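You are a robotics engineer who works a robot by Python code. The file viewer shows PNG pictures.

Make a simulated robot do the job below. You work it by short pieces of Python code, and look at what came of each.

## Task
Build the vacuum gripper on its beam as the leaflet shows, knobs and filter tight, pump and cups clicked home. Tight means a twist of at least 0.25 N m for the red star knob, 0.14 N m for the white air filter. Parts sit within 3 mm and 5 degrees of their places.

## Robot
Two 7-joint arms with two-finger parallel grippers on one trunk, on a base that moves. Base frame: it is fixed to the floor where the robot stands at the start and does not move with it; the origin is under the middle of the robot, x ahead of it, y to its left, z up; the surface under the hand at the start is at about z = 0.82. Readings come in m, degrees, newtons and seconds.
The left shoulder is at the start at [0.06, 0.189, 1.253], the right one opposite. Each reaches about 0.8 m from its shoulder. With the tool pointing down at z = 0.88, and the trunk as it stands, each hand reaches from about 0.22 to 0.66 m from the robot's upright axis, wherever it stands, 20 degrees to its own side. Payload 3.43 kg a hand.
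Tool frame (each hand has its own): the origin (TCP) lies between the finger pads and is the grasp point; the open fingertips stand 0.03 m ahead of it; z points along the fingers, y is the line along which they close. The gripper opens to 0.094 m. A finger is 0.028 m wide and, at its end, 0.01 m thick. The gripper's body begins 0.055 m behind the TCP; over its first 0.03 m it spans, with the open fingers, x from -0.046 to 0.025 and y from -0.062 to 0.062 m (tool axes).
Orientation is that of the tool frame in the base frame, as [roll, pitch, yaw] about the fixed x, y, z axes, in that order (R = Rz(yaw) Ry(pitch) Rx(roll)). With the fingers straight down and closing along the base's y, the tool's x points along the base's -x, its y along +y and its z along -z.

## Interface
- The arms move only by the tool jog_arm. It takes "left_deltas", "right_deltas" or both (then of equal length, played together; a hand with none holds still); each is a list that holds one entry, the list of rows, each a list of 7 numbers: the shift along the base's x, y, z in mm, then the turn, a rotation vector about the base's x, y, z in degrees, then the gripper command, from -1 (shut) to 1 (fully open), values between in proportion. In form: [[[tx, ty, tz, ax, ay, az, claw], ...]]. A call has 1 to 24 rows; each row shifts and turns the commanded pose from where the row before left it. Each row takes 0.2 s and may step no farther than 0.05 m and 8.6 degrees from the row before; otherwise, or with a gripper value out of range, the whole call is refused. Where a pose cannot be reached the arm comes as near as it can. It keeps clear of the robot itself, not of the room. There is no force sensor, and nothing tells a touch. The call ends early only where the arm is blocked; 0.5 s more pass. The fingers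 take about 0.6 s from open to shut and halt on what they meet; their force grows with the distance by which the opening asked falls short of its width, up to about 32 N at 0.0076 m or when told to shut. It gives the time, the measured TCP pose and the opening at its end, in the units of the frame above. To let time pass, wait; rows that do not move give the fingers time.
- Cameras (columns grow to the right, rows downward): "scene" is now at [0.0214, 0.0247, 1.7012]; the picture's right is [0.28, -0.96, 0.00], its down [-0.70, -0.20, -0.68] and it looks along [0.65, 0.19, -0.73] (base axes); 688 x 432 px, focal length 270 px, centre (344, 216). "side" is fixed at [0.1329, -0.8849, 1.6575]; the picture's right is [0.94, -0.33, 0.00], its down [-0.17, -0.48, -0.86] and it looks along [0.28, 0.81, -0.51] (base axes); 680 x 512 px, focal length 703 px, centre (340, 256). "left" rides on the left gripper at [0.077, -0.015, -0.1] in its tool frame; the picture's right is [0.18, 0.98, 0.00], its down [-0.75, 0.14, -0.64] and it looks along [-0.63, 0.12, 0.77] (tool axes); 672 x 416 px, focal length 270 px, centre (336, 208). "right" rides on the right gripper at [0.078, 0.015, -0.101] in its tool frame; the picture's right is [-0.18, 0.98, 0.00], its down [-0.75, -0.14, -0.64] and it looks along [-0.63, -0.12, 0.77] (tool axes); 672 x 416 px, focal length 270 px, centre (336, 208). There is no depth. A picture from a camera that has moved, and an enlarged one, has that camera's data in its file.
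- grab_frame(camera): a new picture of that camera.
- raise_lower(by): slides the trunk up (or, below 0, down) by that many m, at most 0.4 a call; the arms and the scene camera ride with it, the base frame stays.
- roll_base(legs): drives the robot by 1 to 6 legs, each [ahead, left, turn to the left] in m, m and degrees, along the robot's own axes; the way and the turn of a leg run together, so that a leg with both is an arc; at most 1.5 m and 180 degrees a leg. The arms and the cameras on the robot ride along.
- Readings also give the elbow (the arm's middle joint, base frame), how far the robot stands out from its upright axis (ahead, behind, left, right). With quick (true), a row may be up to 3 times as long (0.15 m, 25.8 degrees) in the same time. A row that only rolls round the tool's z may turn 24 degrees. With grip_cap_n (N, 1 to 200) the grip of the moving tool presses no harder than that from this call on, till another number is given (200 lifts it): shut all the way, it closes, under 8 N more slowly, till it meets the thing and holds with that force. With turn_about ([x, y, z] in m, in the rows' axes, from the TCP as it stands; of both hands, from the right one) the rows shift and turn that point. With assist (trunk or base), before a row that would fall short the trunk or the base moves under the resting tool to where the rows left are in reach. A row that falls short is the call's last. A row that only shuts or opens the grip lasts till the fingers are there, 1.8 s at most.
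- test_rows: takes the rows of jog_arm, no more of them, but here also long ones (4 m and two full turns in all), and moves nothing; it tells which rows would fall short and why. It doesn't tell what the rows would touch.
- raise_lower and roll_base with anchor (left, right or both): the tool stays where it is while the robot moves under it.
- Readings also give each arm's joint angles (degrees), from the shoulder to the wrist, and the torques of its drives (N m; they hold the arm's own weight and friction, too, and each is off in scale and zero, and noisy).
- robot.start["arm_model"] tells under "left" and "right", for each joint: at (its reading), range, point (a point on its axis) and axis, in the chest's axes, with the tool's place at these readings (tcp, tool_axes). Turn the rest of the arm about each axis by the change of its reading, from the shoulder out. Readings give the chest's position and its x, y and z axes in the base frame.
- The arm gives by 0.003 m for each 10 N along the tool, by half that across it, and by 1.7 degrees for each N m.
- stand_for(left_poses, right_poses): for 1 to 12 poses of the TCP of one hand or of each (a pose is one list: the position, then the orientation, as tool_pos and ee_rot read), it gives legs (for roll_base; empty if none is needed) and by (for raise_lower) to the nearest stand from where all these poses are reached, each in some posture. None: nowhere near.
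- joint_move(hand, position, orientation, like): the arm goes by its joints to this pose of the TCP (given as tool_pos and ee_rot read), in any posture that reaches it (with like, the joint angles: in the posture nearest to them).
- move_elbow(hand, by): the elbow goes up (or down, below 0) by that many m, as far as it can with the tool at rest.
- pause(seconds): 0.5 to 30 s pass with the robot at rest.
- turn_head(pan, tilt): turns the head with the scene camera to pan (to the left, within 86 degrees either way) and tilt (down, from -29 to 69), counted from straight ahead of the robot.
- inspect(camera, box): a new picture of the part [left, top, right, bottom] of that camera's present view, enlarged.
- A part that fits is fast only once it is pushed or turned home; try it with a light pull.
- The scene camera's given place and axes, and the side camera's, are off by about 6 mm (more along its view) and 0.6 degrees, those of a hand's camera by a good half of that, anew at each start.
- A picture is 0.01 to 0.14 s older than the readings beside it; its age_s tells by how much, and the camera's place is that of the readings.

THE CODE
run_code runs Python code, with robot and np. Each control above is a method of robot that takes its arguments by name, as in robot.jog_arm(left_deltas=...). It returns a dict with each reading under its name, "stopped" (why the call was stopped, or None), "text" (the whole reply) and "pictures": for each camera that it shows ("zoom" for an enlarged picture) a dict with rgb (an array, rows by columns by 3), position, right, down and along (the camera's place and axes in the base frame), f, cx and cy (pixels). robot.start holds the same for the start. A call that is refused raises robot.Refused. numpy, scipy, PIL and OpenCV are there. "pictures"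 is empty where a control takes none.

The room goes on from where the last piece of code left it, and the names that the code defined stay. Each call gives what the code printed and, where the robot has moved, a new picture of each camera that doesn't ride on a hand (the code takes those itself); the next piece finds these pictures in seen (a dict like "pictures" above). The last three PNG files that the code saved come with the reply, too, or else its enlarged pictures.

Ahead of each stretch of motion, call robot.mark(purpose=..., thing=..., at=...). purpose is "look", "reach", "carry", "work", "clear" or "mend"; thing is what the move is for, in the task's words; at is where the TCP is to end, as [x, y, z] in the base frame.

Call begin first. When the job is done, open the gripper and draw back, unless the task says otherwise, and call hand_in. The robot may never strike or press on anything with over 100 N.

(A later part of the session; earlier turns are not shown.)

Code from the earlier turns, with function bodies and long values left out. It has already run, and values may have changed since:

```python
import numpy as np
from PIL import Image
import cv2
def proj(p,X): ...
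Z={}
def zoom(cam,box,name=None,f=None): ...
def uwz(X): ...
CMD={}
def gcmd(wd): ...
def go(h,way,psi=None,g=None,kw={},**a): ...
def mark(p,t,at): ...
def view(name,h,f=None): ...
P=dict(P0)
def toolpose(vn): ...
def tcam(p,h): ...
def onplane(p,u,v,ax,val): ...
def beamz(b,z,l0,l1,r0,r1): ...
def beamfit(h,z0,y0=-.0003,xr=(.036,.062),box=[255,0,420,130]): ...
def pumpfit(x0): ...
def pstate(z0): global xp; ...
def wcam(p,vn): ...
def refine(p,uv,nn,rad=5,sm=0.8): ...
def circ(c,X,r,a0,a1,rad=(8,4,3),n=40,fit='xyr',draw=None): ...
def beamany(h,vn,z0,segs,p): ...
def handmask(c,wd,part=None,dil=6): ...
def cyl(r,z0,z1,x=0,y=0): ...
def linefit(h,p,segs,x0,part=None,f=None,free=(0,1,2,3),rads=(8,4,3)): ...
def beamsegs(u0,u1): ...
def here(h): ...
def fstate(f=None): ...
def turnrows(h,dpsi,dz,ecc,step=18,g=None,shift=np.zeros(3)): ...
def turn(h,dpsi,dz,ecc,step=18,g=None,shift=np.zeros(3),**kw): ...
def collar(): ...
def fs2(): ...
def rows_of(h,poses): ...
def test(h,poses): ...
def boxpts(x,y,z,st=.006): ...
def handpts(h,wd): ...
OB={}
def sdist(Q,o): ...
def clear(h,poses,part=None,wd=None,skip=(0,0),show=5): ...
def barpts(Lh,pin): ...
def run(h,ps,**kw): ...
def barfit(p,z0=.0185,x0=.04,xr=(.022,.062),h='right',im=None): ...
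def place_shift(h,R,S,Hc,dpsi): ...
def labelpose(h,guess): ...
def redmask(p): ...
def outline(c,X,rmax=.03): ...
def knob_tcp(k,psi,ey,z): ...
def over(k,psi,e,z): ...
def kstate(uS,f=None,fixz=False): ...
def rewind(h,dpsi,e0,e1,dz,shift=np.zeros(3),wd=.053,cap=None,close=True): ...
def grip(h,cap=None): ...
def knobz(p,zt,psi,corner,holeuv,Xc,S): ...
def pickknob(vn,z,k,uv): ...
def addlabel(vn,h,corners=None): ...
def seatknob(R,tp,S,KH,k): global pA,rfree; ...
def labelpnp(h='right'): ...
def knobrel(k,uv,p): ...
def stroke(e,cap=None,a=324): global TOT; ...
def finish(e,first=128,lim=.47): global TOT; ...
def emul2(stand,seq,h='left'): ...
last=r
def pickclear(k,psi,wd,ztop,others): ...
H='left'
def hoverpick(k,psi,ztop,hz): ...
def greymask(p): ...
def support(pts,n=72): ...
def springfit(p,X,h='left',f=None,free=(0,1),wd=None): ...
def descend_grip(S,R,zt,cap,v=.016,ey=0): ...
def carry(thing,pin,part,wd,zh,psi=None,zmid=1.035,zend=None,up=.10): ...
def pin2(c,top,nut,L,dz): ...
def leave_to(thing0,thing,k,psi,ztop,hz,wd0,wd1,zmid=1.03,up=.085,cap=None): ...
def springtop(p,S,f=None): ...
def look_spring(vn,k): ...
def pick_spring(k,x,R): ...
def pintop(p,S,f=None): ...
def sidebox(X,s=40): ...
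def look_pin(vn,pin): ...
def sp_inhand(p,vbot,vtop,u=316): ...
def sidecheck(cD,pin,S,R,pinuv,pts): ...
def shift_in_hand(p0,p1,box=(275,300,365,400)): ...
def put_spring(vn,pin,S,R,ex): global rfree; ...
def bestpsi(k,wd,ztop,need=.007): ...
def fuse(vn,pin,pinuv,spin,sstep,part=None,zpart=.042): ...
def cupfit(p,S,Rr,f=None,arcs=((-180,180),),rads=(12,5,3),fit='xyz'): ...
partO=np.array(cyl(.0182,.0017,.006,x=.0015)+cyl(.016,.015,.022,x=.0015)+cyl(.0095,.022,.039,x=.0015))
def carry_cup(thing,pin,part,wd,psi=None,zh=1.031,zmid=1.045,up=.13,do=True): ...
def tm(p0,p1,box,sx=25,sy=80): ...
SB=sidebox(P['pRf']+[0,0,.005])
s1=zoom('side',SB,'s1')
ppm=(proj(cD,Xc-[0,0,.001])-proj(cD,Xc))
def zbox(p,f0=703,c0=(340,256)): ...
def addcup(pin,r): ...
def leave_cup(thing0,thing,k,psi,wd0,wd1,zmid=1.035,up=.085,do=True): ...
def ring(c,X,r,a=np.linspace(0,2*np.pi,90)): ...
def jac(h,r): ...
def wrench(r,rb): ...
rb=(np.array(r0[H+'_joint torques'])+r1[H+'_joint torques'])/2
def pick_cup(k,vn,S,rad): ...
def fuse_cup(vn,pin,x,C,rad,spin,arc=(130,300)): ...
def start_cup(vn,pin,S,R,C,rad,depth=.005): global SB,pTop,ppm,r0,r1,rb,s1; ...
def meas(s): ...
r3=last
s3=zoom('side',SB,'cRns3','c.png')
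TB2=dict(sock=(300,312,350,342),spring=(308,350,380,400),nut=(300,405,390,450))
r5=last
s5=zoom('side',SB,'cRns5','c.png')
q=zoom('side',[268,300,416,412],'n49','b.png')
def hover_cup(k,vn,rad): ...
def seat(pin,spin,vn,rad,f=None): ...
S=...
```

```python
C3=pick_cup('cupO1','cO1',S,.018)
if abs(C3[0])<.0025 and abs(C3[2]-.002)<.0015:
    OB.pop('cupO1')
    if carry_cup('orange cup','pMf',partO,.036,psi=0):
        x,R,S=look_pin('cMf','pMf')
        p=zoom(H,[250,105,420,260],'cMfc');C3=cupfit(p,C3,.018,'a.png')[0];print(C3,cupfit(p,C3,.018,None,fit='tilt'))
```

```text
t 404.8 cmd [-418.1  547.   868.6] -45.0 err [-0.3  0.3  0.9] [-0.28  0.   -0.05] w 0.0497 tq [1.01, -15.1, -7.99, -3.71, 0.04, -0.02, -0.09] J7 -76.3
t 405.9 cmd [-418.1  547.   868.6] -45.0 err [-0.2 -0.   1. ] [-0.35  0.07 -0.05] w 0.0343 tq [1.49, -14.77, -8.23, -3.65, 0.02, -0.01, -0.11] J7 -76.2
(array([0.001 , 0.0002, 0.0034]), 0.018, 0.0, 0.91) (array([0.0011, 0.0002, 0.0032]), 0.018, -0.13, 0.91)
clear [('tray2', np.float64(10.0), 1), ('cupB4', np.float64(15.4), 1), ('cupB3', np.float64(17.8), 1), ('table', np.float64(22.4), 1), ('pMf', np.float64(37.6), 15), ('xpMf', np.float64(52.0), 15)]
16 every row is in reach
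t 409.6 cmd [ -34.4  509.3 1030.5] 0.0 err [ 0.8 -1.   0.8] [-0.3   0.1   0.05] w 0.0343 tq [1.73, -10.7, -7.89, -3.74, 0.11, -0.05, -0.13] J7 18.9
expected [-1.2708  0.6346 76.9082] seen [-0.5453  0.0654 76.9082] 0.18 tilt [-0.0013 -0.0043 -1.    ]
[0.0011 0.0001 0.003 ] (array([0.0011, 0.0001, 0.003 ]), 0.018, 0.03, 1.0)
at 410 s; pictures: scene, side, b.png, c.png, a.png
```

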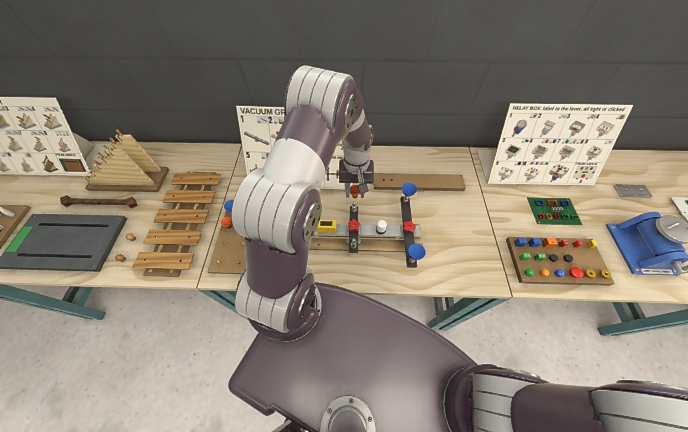

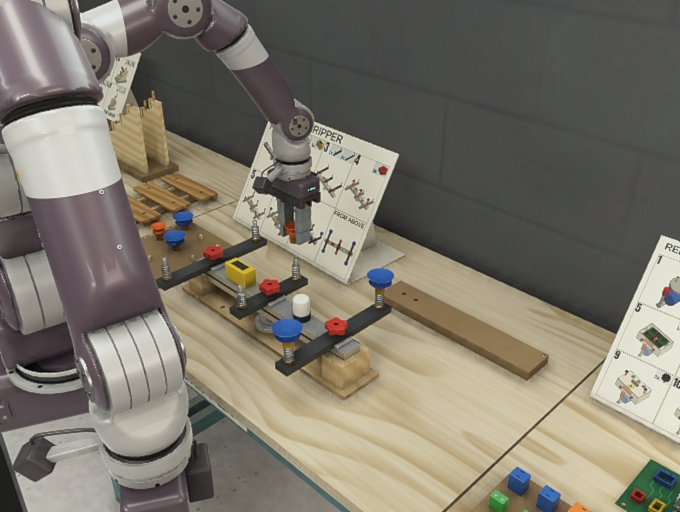

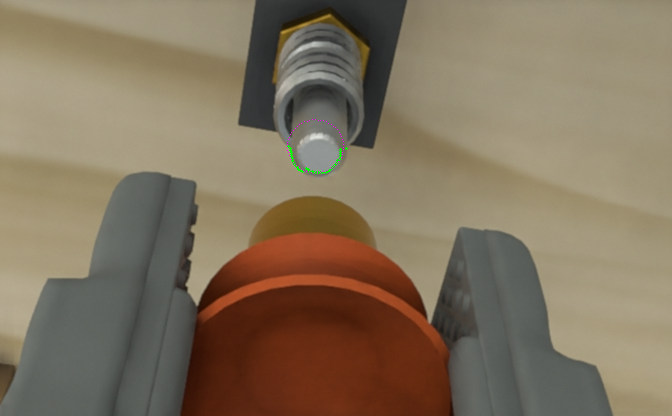

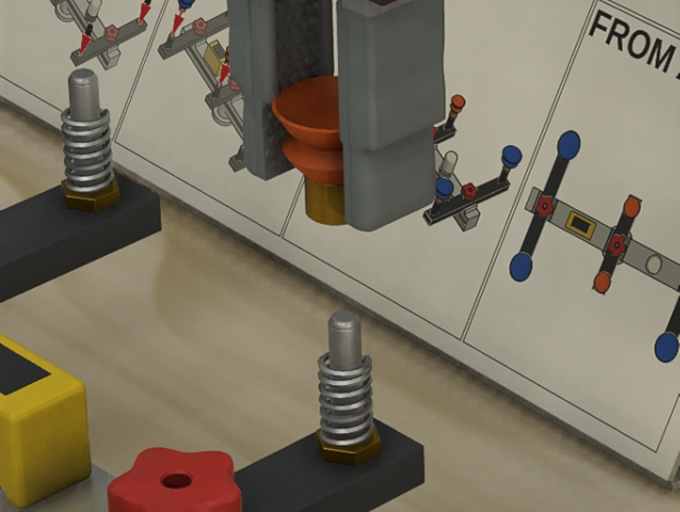

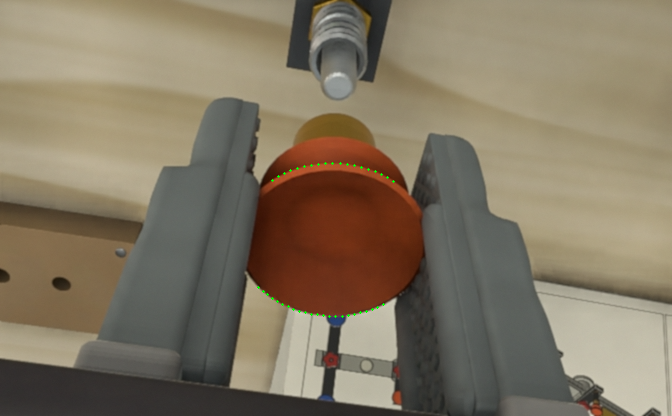

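```python
x=onplane(tcam(Z['cMfz'],H),318.5,156.2,2,x[2]);print(x)
S,R=fuse_cup('cMf','pMf',x,C3,.018,(344,316.5),(110,235))
ok=start_cup('cMf','pMf',S,R,C3,.018);print(ok,uwz(pTop),ppm)
```

```text
[-0.0014  0.0008  0.0769]
pin [-1.35  0.76 76.81] res [ 0.1 -0.2 -0.4  0.6  0.7] rim fit 0.14 o [ 0.2076 -0.974 ]
t 411.7 cmd [-35.1 511.6 988.1] 0.0 err [ 0.1 -1.   0.4] [-0.3  -0.    0.05] w 0.0343 tq [3.15, -11.82, -7.56, -2.48, -0.42, 0.24, -0.09] J7 18.5
(array([0.0011, 0.0001, 0.003 ]), 0.018, 0.0, 1.0) [ 5.09  1.22 -2.44 -0.12 -0.01 -0.02]
True [-0.0351  0.5116  0.9931] [0.1015 2.845 ]
at 412 s; pictures: scene, side, c.png, a.png, b.png
```

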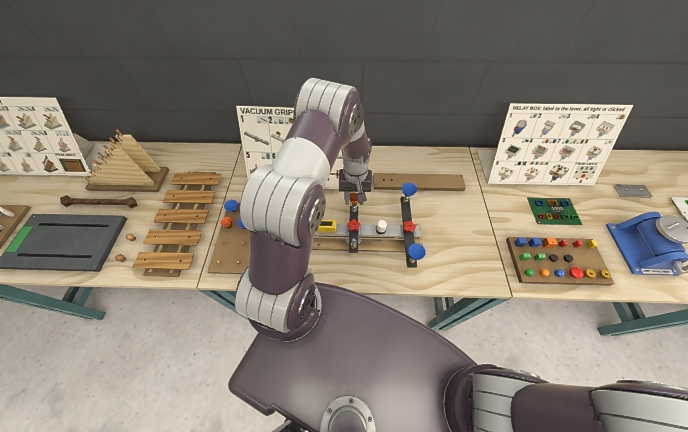

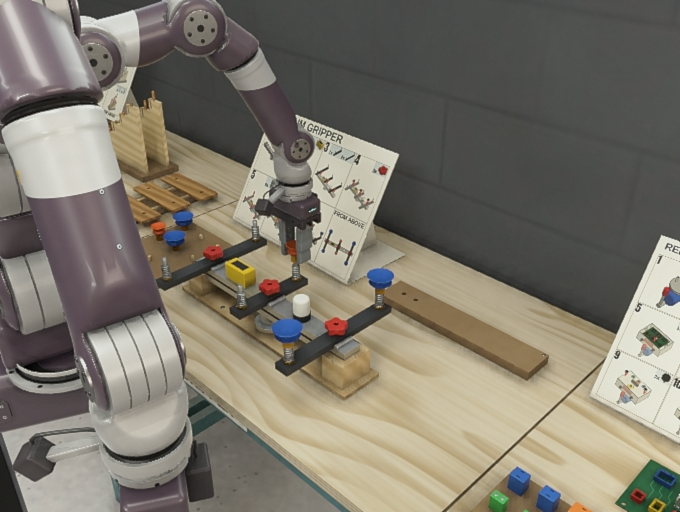

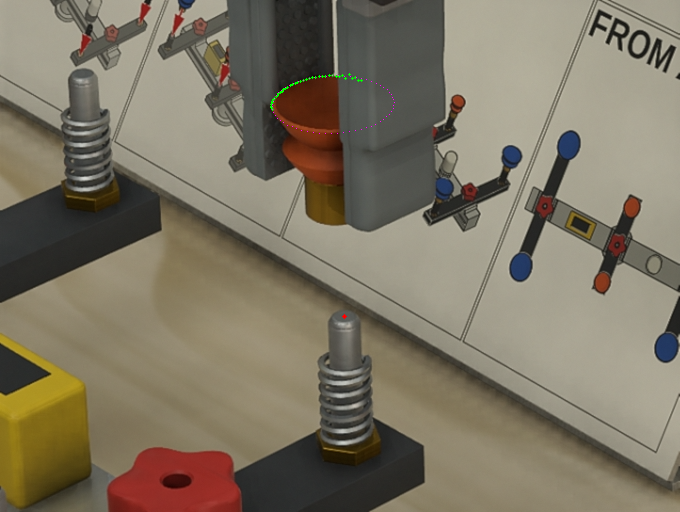

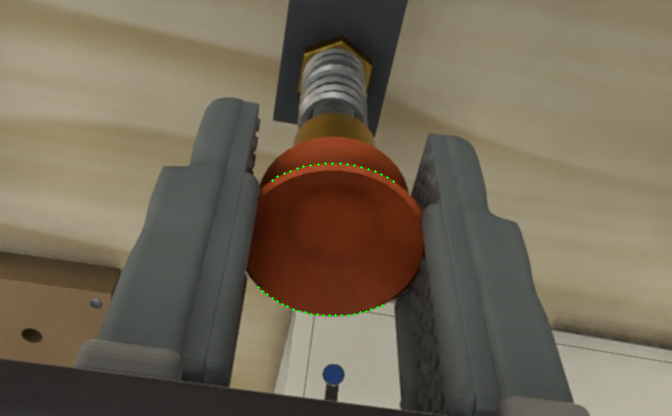

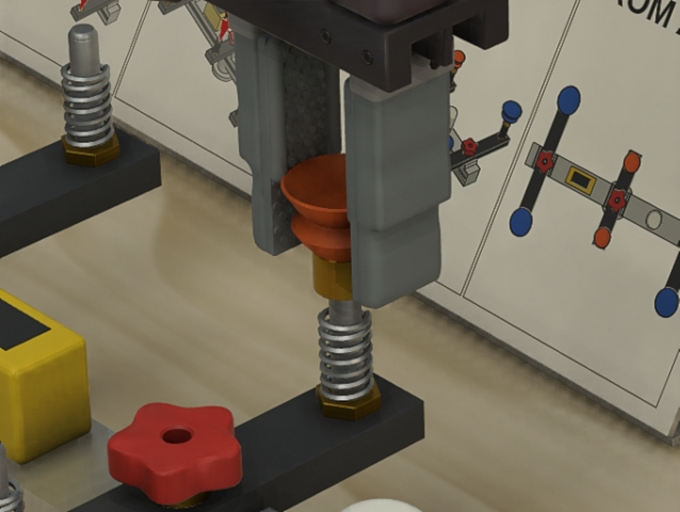

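```python
def stroke(z0,z1,steps):
    c=CMD[H];return [(pTop-[0,0,d/1000],c['psi'],-1) for d in steps]
def press_cup(thing,pin,dmax=20.):
    global r3,s3
    mark('work',thing,P[pin]+[0,0,.024])
    run(H,[(pTop-[0,0,d/1000],CMD[H]['psi'],-1) for d in(8,12,15,(15+dmax)/2+.3,dmax,dmax)]);r3=last;F=wrench(r3,rb);print('press',F);s3=zoom('side',SB,pin+'s3','b.png');meas(s3);return F
def pull_cup(pin,d=11.):
    global r5,s5
    go(H,[pTop-[0,0,d/1000]],v=.005);r5=last;F=wrench(r5,rb);print('pull',F);s5=zoom('side',SB,pin+'s5','c.png');meas(s5);return F
TB=dict(sock=(310,250,348,298),cup=(280,175,342,250),nut=(310,385,390,425))
F=press_cup('orange cup','pMf',20.5)
```

```text
t 413.1 cmd [-35.1 511.6 972.6] 0.0 err [0.6 0.3 6.6] [-0.4   0.4   0.05] w 0.0343 tq [1.76, -7.34, -3.13, -0.11, -0.32, 0.05, -0.11] J7 18.9
press [ 0.26  1.56 11.83 -0.15 -0.02  0.02]
{'sock': (np.float64(2.5), np.float64(9.2), np.float64(0.96)), 'cup': (np.float64(3.0), np.float64(9.07), np.float64(0.97)), 'nut': (np.float64(1.2), np.float64(0.1), np.float64(0.98))} cup-nut 8.97 sock-nut 9.1
at 413 s; pictures: scene, side, b.png
```

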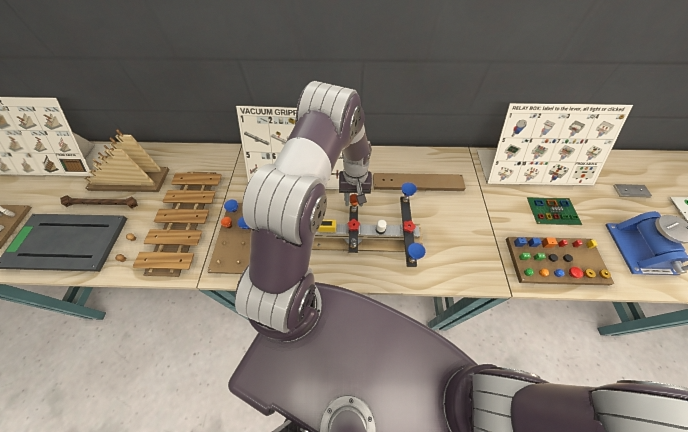

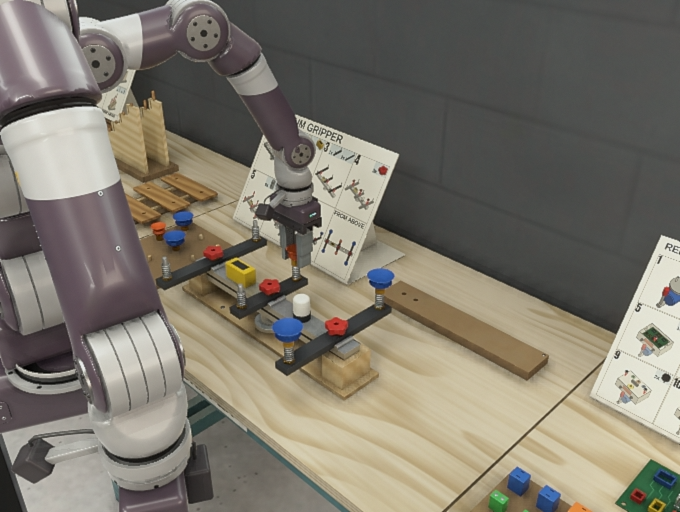

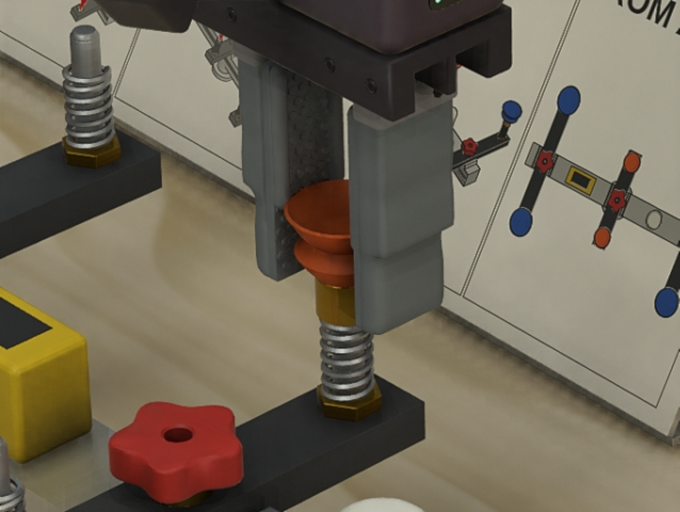

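```python
F=pull_cup('pMf',10.)
```

```text
t 414.0 cmd [-35.1 511.6 983.1] 0.0 err [ 1.3 -1.  -2.9] [-0.4   0.3   0.05] w 0.0343 tq [4.01, -14.76, -9.74, -4.27, -0.53, 0.03, -0.16] J7 19.0
pull [ 3.6  -1.24 -7.51 -0.02  0.02  0.04]
{'sock': (np.float64(0.7), np.float64(9.12), np.float64(0.94)), 'cup': (np.float64(0.7), np.float64(9.07), np.float64(0.96)), 'nut': (np.float64(-0.2), np.float64(-0.06), np.float64(0.99))} cup-nut 9.13 sock-nut 9.18
at 414 s; pictures: scene, side, c.png
```

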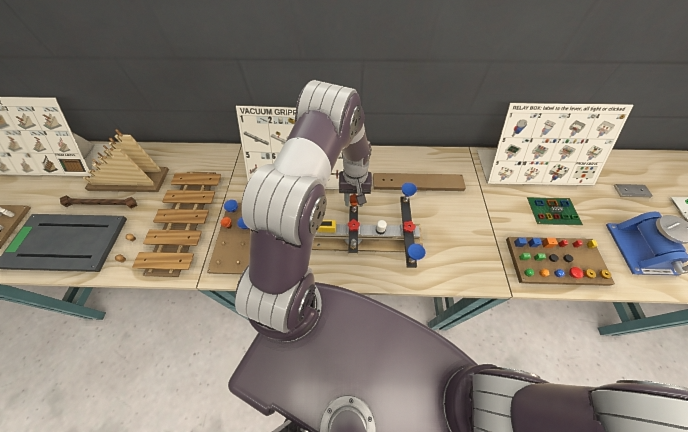

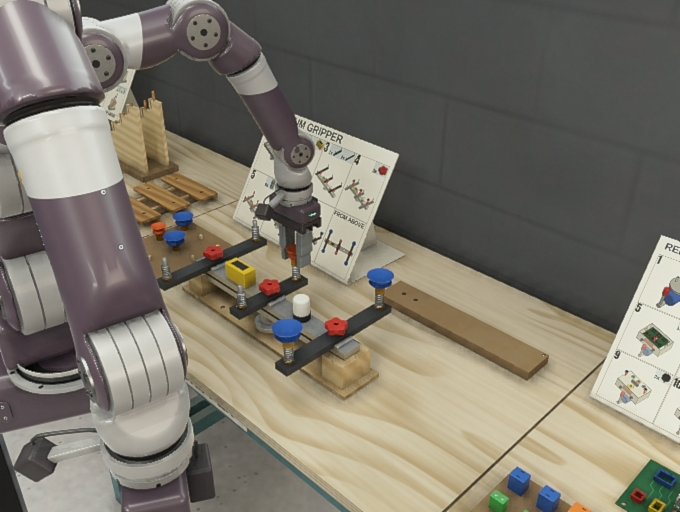

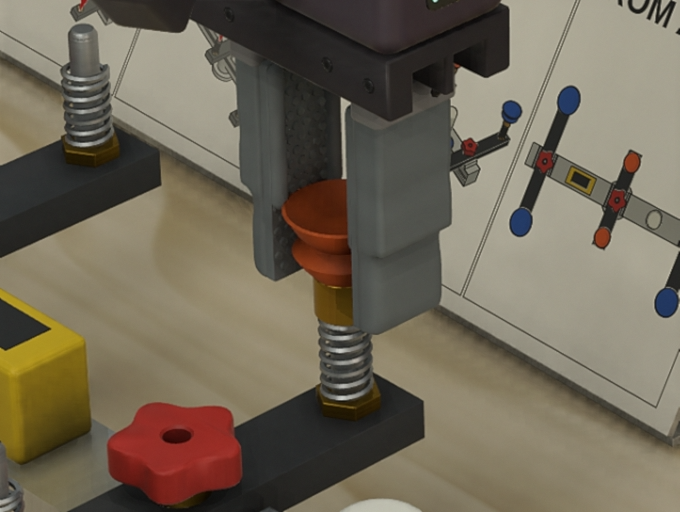

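```python
addcup('pMf',.0182)
def pickclear(k,wd,psis):
    for psi in psis:
        b=P[k]+[0,0,.002];c0=dict(CMD[H]);CMD[H].update(p=b+[0,0,.05],psi=psi,g=gcmd(wd));print(psi,end=' ');clear(H,[(b,psi,gcmd(wd))],show=4);CMD[H].update(c0)
pickclear('cupO2',.05,(-45,))
if leave_cup('orange cup','orange cup','cupO2',-45,.051,.050):
    S,o2=hover_cup('cupO2','cO2',.018);seat('pMf',(344,316.5),'cMf',.018)
```

```text
-45 clear [('cupO2', np.float64(4.7), 0), ('cupB3', np.float64(8.6), 0), ('tray2', np.float64(9.2), 0), ('cupB4', np.float64(10.4), 0)]
clear [('cpMf', np.float64(5.5), 1), ('pMf', np.float64(19.7), 0), ('xpMf', np.float64(22.3), 0), ('cupO2', np.float64(26.6), 16), ('cupB3', np.float64(27.6), 16), ('cupB4', np.float64(28.3), 16)]
17 every row is in reach
t 419.2 cmd [-486.8  475.3  923.2] -45.0 err [-0.   0.6  1.2] [-0.28  0.   -0.05] w 0.0503 tq [1.38, -14.18, -8.2, -3.69, -0.08, 0.02, -0.08] J7 -87.7
[ 0.0009 -0.0001  0.058 ] (array([0.0007, 0.0002, 0.058 ]), 0.018, 0.0, 0.99) (array([0.0007, 0.0002, 0.058 ]), np.float64(0.018), 0.0, 0.99)
at 419 s; pictures: scene, side, a.png, b.png
```

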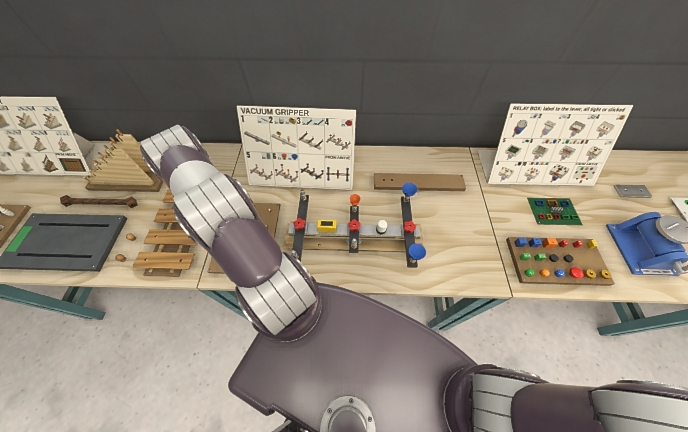

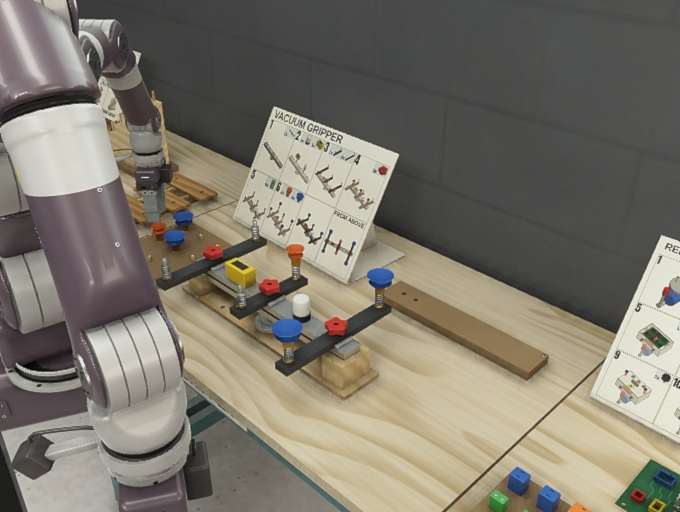

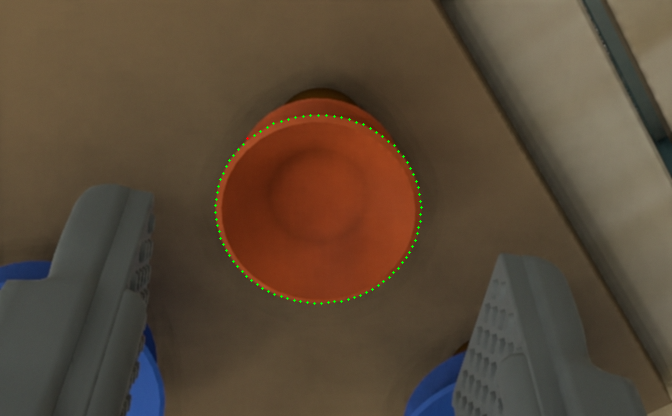

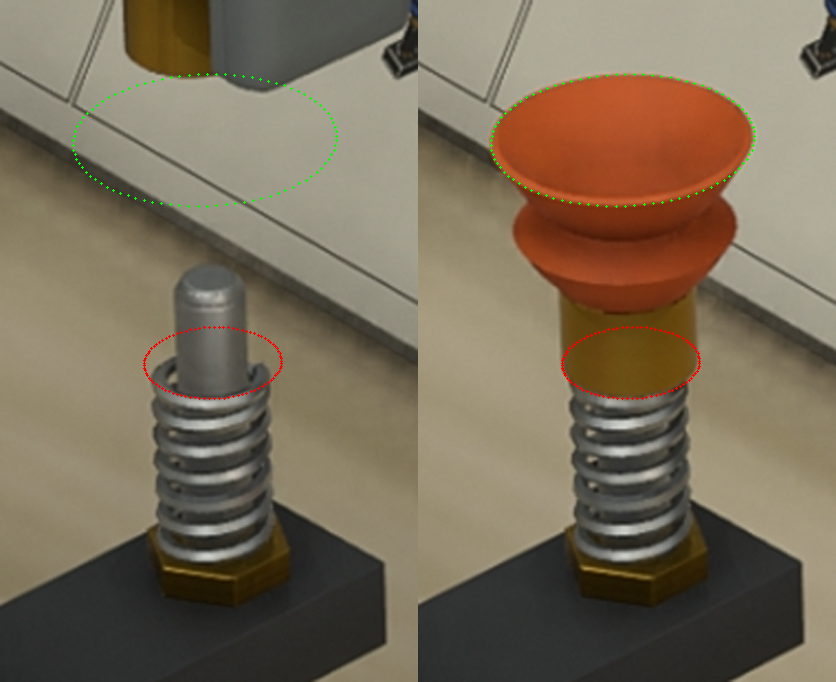

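```python
C4=pick_cup('cupO2','cO2',S,.018)
if abs(C4[0])<.0025 and abs(C4[2]-.002)<.0018:
    OB.pop('cupO2')
    if carry_cup('orange cup','pMn',partO,.036,psi=0):
        x,R,S=look_pin('cMn','pMn')
        p=zoom(H,[250,105,420,260],'cMnc');C4=cupfit(p,C4,.018,'a.png')[0];print(C4,cupfit(p,C4,.018,None,fit='tilt'))
```

```text
t 420.6 cmd [-487.4  474.7  867.2] -45.0 err [-1.7 -0.  -0.3] [-0.35 -0.07 -0.15] w 0.0503 tq [1.85, -14.18, -8.05, -3.46, -0.05, -0.08, -0.1] J7 -88.1
t 421.5 cmd [-487.4  474.7  867.2] -45.0 err [-1.5  0.3 -0.8] [-0.35 -0.07 -0.15] w 0.0341 tq [1.38, -14.49, -8.03, -3.28, -0.01, 0.0, -0.14] J7 -88.1
(array([ 0.0112, -0.0014, -0.0122]), 0.018, 0.0, 0.68) (array([ 0.0053, -0.0004, -0.0039]), 0.018, 7.24, 0.85)
at 422 s; pictures: scene, side, a.png
```

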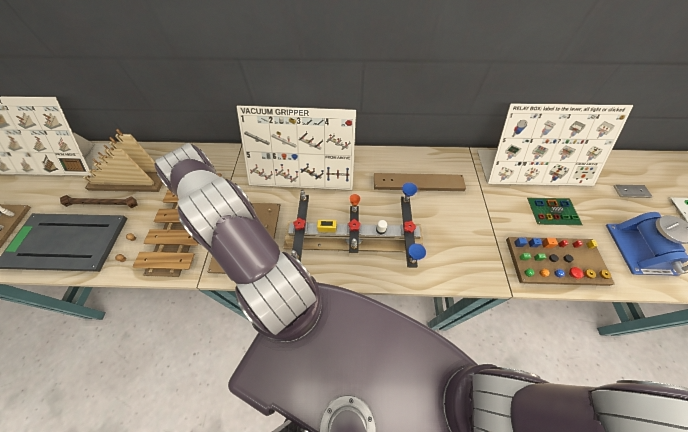

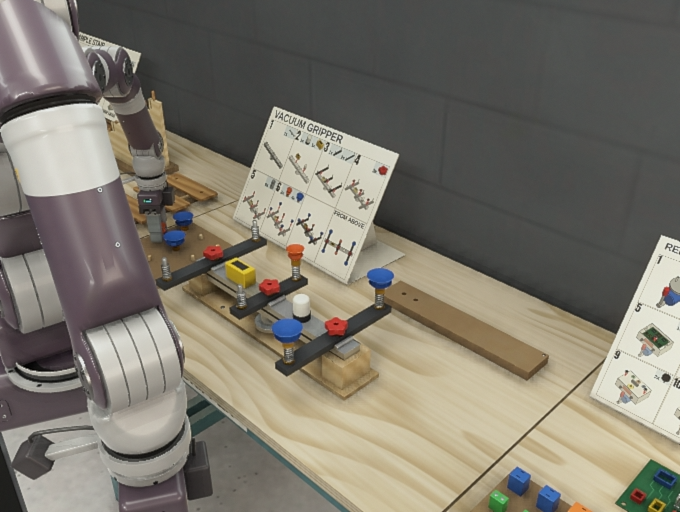

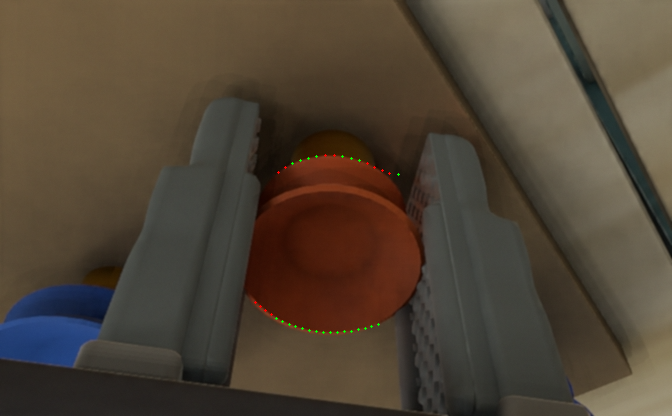

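```python
o=cupfit(Z['cO2h'],[-.002,0,.002],.018,'a.png',rads=(8,5,3));o2=cupfit(Z['cO2h'],o[0],.018,None,rads=(5,3),fit='tilt');print(o,o2);C4=o[0]
if abs(C4[0])<.0035 and abs(C4[2]-.002)<.0018 and abs(o2[2])<1.5:
    OB.pop('cupO2')
    if carry_cup('orange cup','pMn',partO,.036,psi=0):
        x,R,S=look_pin('cMn','pMn')
        p=zoom(H,[250,105,420,260],'cMnc');C4=cupfit(p,C4,.018,'a.png',rads=(8,5,3))[0];print(C4,cupfit(p,C4,.018,None,fit='tilt',rads=(5,3)))
```

```text
(array([-0.0024,  0.0003,  0.0019]), 0.018, 0.0, 0.95) (array([-0.0036,  0.0005,  0.0034]), 0.018, 1.11, 0.93)
clear [('tray2', np.float64(7.9), 1), ('cupB3', np.float64(12.5), 2), ('cupB4', np.float64(15.1), 1), ('table', np.float64(20.3), 1), ('xylo', np.float64(34.1), 1), ('peg2', np.float64(35.9), 1)]
18 every row is in reach
t 426.1 cmd [ -33.8  372.9 1030.5] 0.0 err [-2.8  0.3 -0.2] [-0.   -0.   -0.15] w 0.0341 tq [1.39, -7.39, -6.46, -2.04, -0.13, -0.06, -0.06] J7 27.7
expected [-0.0588 -1.8236 76.105 ] seen [-1.0787 -0.6891 76.105 ] 0.07 tilt [-0.0014 -0.001  -1.    ]
[-0.0016 -0.      0.0003] (array([-0.002 ,  0.    ,  0.0007]), 0.018, 0.36, 0.93)
at 426 s; pictures: scene, side, b.png, c.png, a.png
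```

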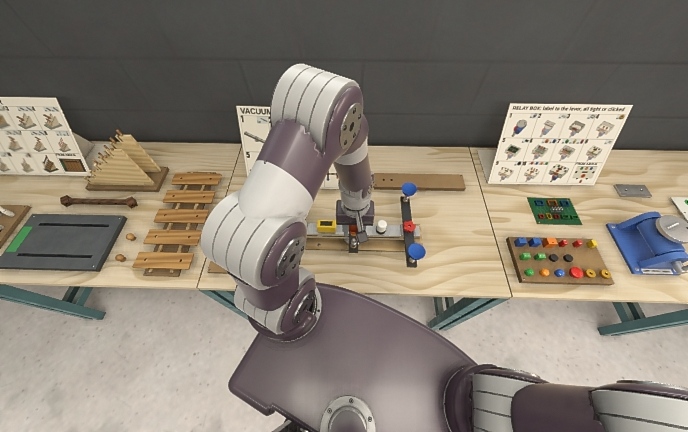

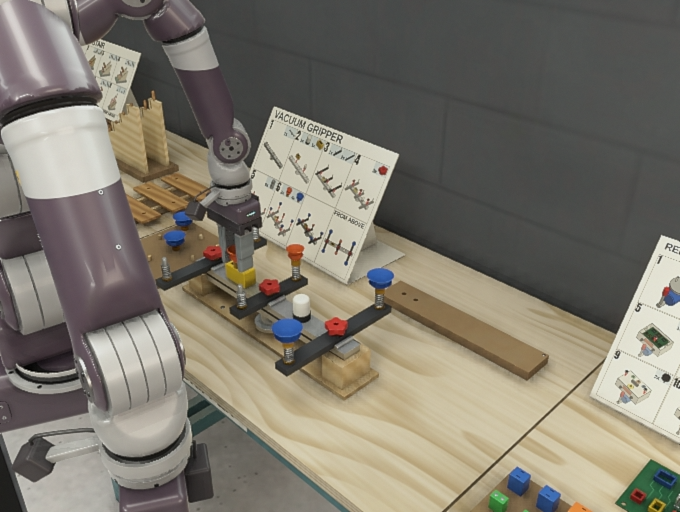

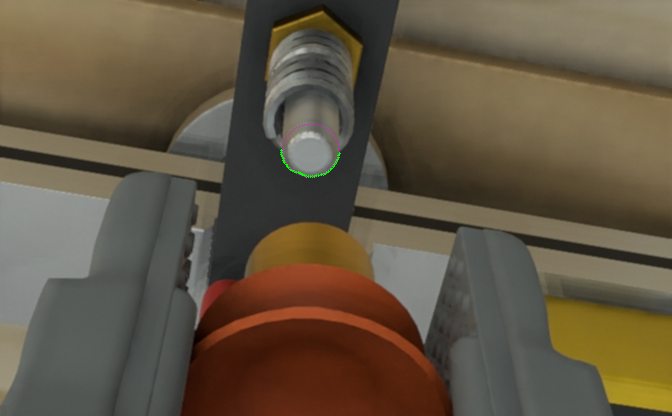

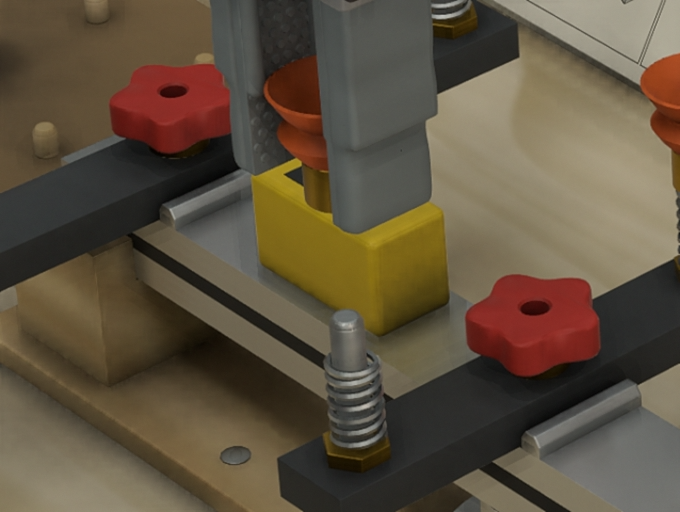

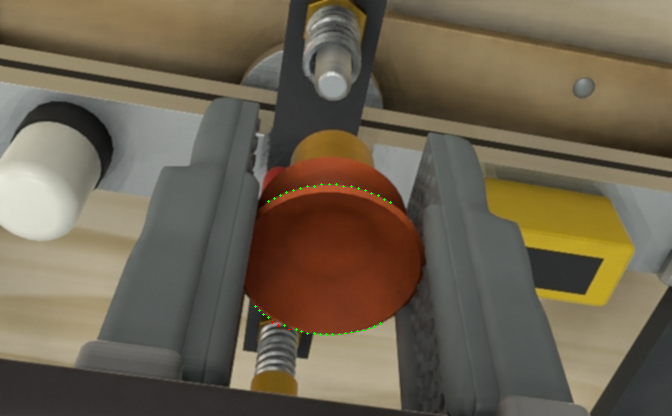

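```python
c=tcam(Z['cMnz'],H)
pa=proj(c,C3+[.0095,0,.036]);pb=proj(c,C4+[.0095,0,.036]);print(pa,pb,'seen 197, 223')
S,R=fuse_cup('cMn','pMn',x,C4,.018,(345,317),(125,235))
if abs((pb[1]-pa[1])-26)<4:
    ok=start_cup('cMn','pMn',S,R,C4,.018);print(ok,uwz(pTop),ppm)
```

```text
[326.3195 194.9103] [321.773  221.1528] seen 197, 223
pin [-0.63 -0.69 75.46] res [ 0.3 -0.6 -1.2  0.8  0.2] rim fit 0.08 o [-1.1167 -0.9407]
t 427.6 cmd [-33.2 371.9 986.8] 0.0 err [-1.5 -0.5 -1.2] [-0.   -0.   -0.15] w 0.0341 tq [1.5, -8.19, -6.45, -1.69, -0.12, -0.03, -0.09] J7 28.1
(array([-0.0019,  0.0001,  0.0008]), 0.018, 0.0, 0.95) [ 0.55  0.63 -2.   -0.05  0.03  0.02]
True [-0.0332  0.3719  0.9918] [0.251  2.9612]
at 428 s; pictures: scene, side, c.png, a.png, b.png
```

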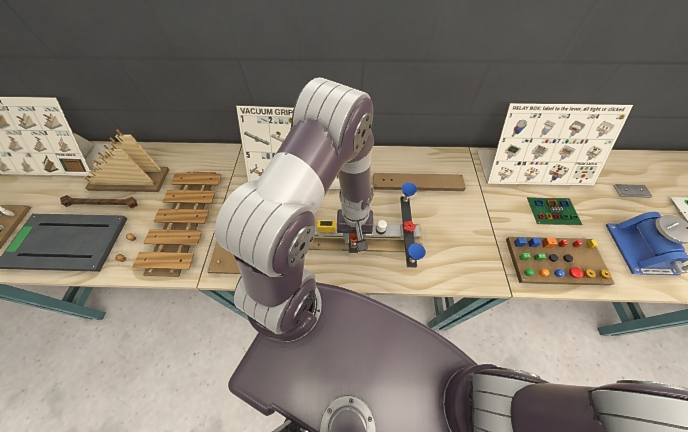

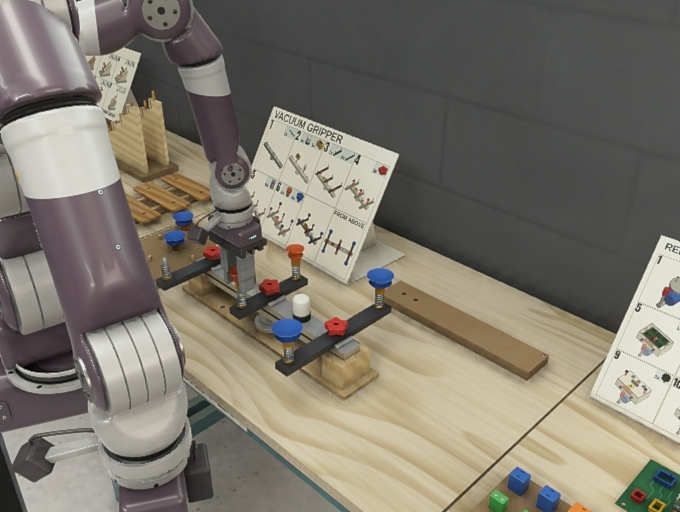

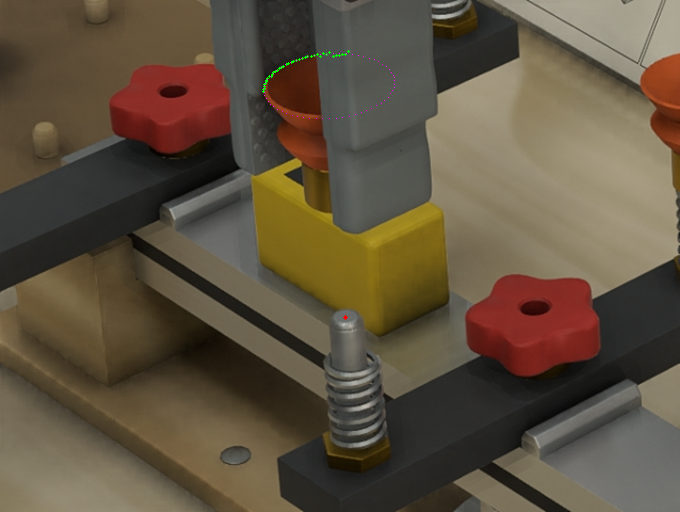

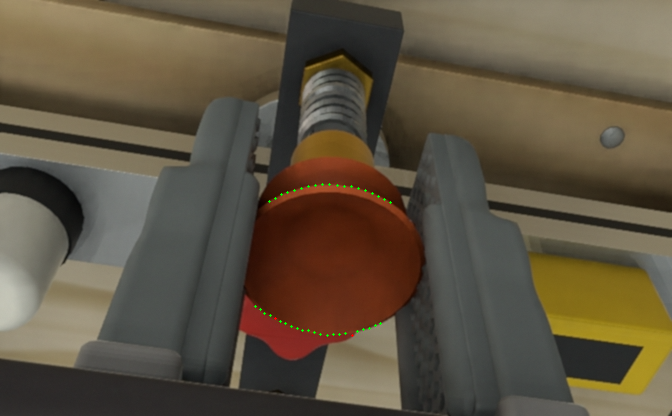

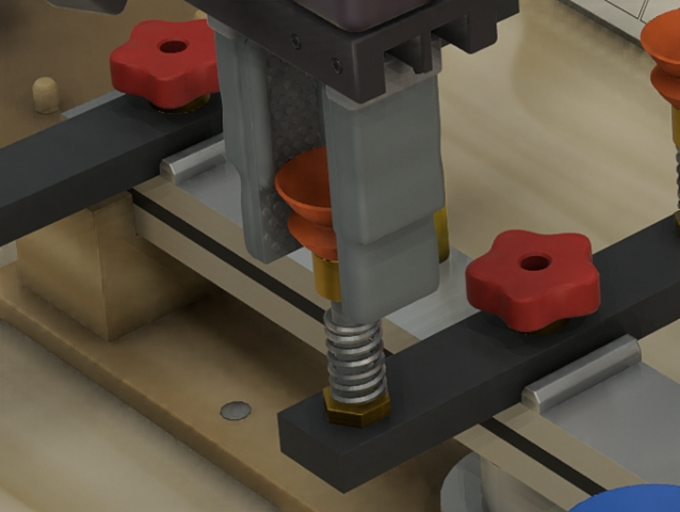

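```python
def rel(s): 
    o={k:tm(s1,s,b) for k,b in TB.items()};return (o['sock'][1]-o['nut'][1])/ppm[1]
TB=dict(sock=(310,250,338,298),cup=(275,170,328,250),nut=(318,388,398,430))
F=press_cup('orange cup','pMn',18.8)
if rel(s3)>8.2 and F[2]>7: F=pull_cup('pMn',5+rel(s3)-3.0)
```

```text
t 428.9 cmd [-33.2 371.9 973. ] 0.0 err [ 0.5 -0.4  4.7] [ 0.1   0.1  -0.15] w 0.0341 tq [1.45, -6.16, -4.13, -0.87, -0.03, -0.33, -0.05] J7 28.8
press [-0.41  0.25  9.   -0.1   0.06 -0.03]
{'sock': (np.float64(5.1), np.float64(13.98), np.float64(0.69)), 'cup': (np.float64(0.7), np.float64(9.84), np.float64(0.97)), 'nut': (np.float64(0.0), np.float64(0.13), np.float64(0.97))} cup-nut 9.71 sock-nut 13.85
t 429.5 cmd [-33.2 371.9 976. ] 0.0 err [ 0.4 -0.   1.8] [-0.1   0.1  -0.05] w 0.0341 tq [1.99, -8.34, -6.41, -1.68, -0.1, -0.27, -0.08] J7 28.1
pull [ 1.27 -0.81  0.03 -0.07  0.05 -0.  ]
{'sock': (np.float64(4.8), np.float64(10.5), np.float64(0.68)), 'cup': (np.float64(0.9), np.float64(9.58), np.float64(0.96)), 'nut': (np.float64(0.0), np.float64(0.02), np.float64(0.99))} cup-nut 9.56 sock-nut 10.48
at 430 s; pictures: scene, side, b.png, c.png
```

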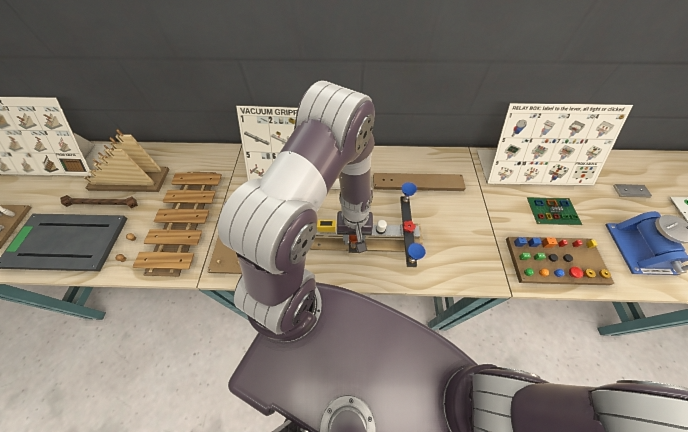

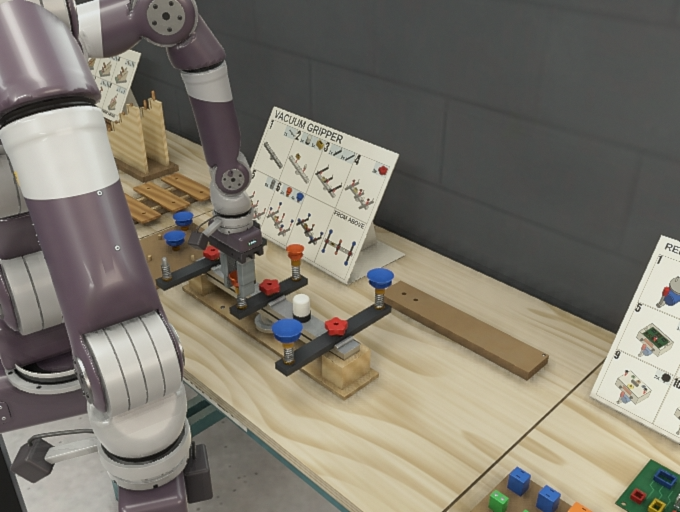

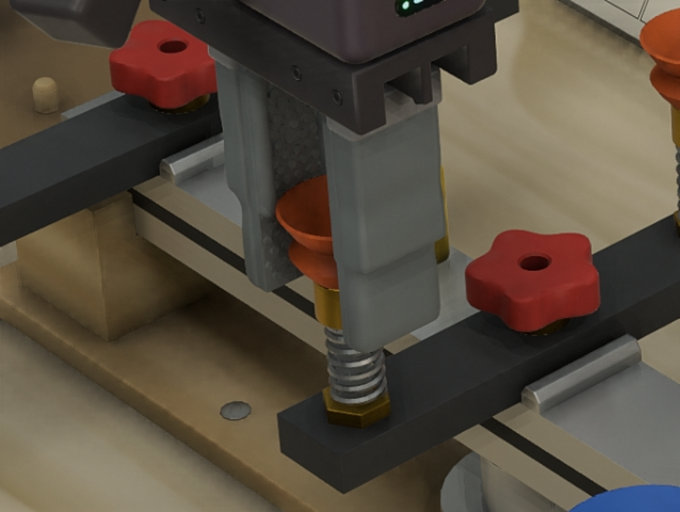

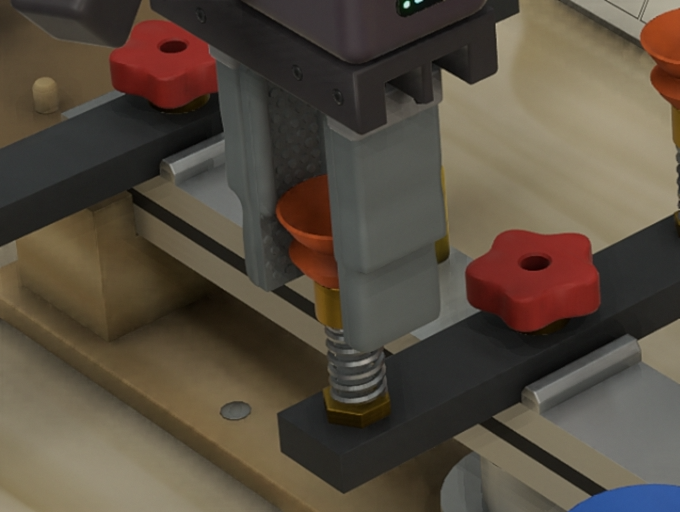

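```python
def rel(s): 
    o={k:tm(s1,s,b) for k,b in TB.items()};return (o['cup'][1]-o['nut'][1])/ppm[1]
F=pull_cup('pMn',11.5)
```

```text
t 430.3 cmd [-33.2 371.9 980.3] 0.0 err [-0.9  1.1 -1.1] [-0.4   0.2  -0.15] w 0.0341 tq [2.22, -9.61, -7.96, -1.97, 0.03, 0.07, -0.12] J7 27.6
pull [ 1.58  0.01 -7.41  0.    0.04  0.02]
{'sock': (np.float64(1.8), np.float64(1.96), np.float64(0.72)), 'cup': (np.float64(3.1), np.float64(8.49), np.float64(0.97)), 'nut': (np.float64(0.6), np.float64(-0.79), np.float64(0.97))} cup-nut 9.28 sock-nut 2.75
at 430 s; pictures: scene, side, c.png
```

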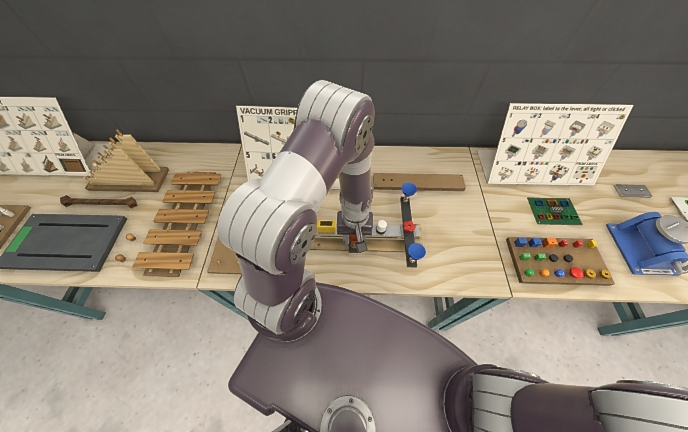

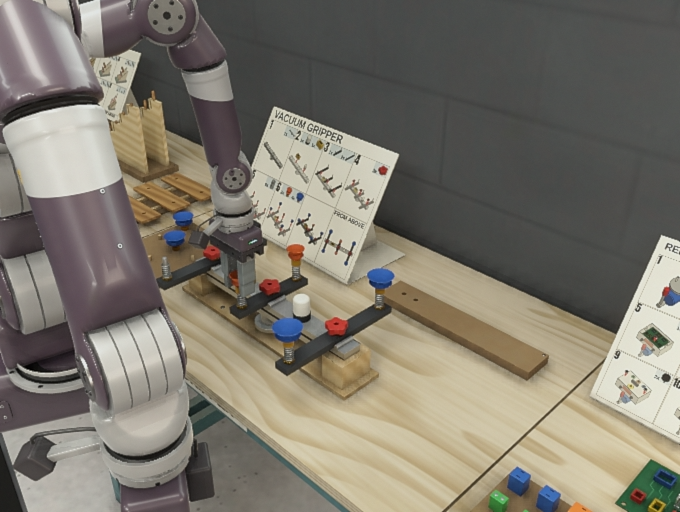

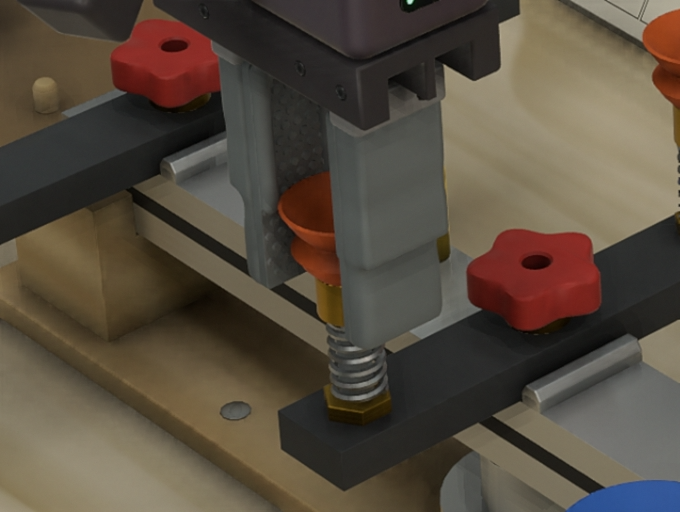

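```python
addcup('pMn',.0182)
pickclear('cupB3',.062,(0,-20))
if leave_cup('orange cup','blue cup','cupB3',0,.051,.062):
    S,o2=hover_cup('cupB3','cB3',.0249);seat('pMn',(345,317),'cMn',.018)
```

```text
0 clear [('cupB3', np.float64(3.5), 0), ('tray2', np.float64(9.3), 0), ('table', np.float64(21.7), 0), ('cupB4', np.float64(33.4), 0)]
-20 clear [('cupB3', np.float64(3.5), 0), ('tray2', np.float64(9.3), 0), ('table', np.float64(21.7), 0), ('cupB4', np.float64(23.5), 0)]
clear [('cpMn', np.float64(5.9), 0), ('pMn', np.float64(19.9), 0), ('xpMn', np.float64(20.8), 0), ('cupB3', np.float64(26.4), 14), ('cupB4', np.float64(43.8), 14), ('barM', np.float64(46.8), 0)]
15 every row is in reach
t 435.0 cmd [-419.8  475.2  923.3] 0.0 err [-0.8  1.  -1. ] [-0.2  -0.1  -0.05] w 0.0625 tq [1.21, -13.09, -7.67, -2.79, -0.05, 0.02, -0.08] J7 -36.2
[ 0.0003 -0.0001  0.0558] (array([-0.0005, -0.0012,  0.0554]), 0.0249, 0.0, 1.0) (array([-0.0007, -0.0012,  0.0558]), np.float64(0.02495), 0.0, 1.0)
at 435 s; pictures: scene, side, a.png, b.png
```

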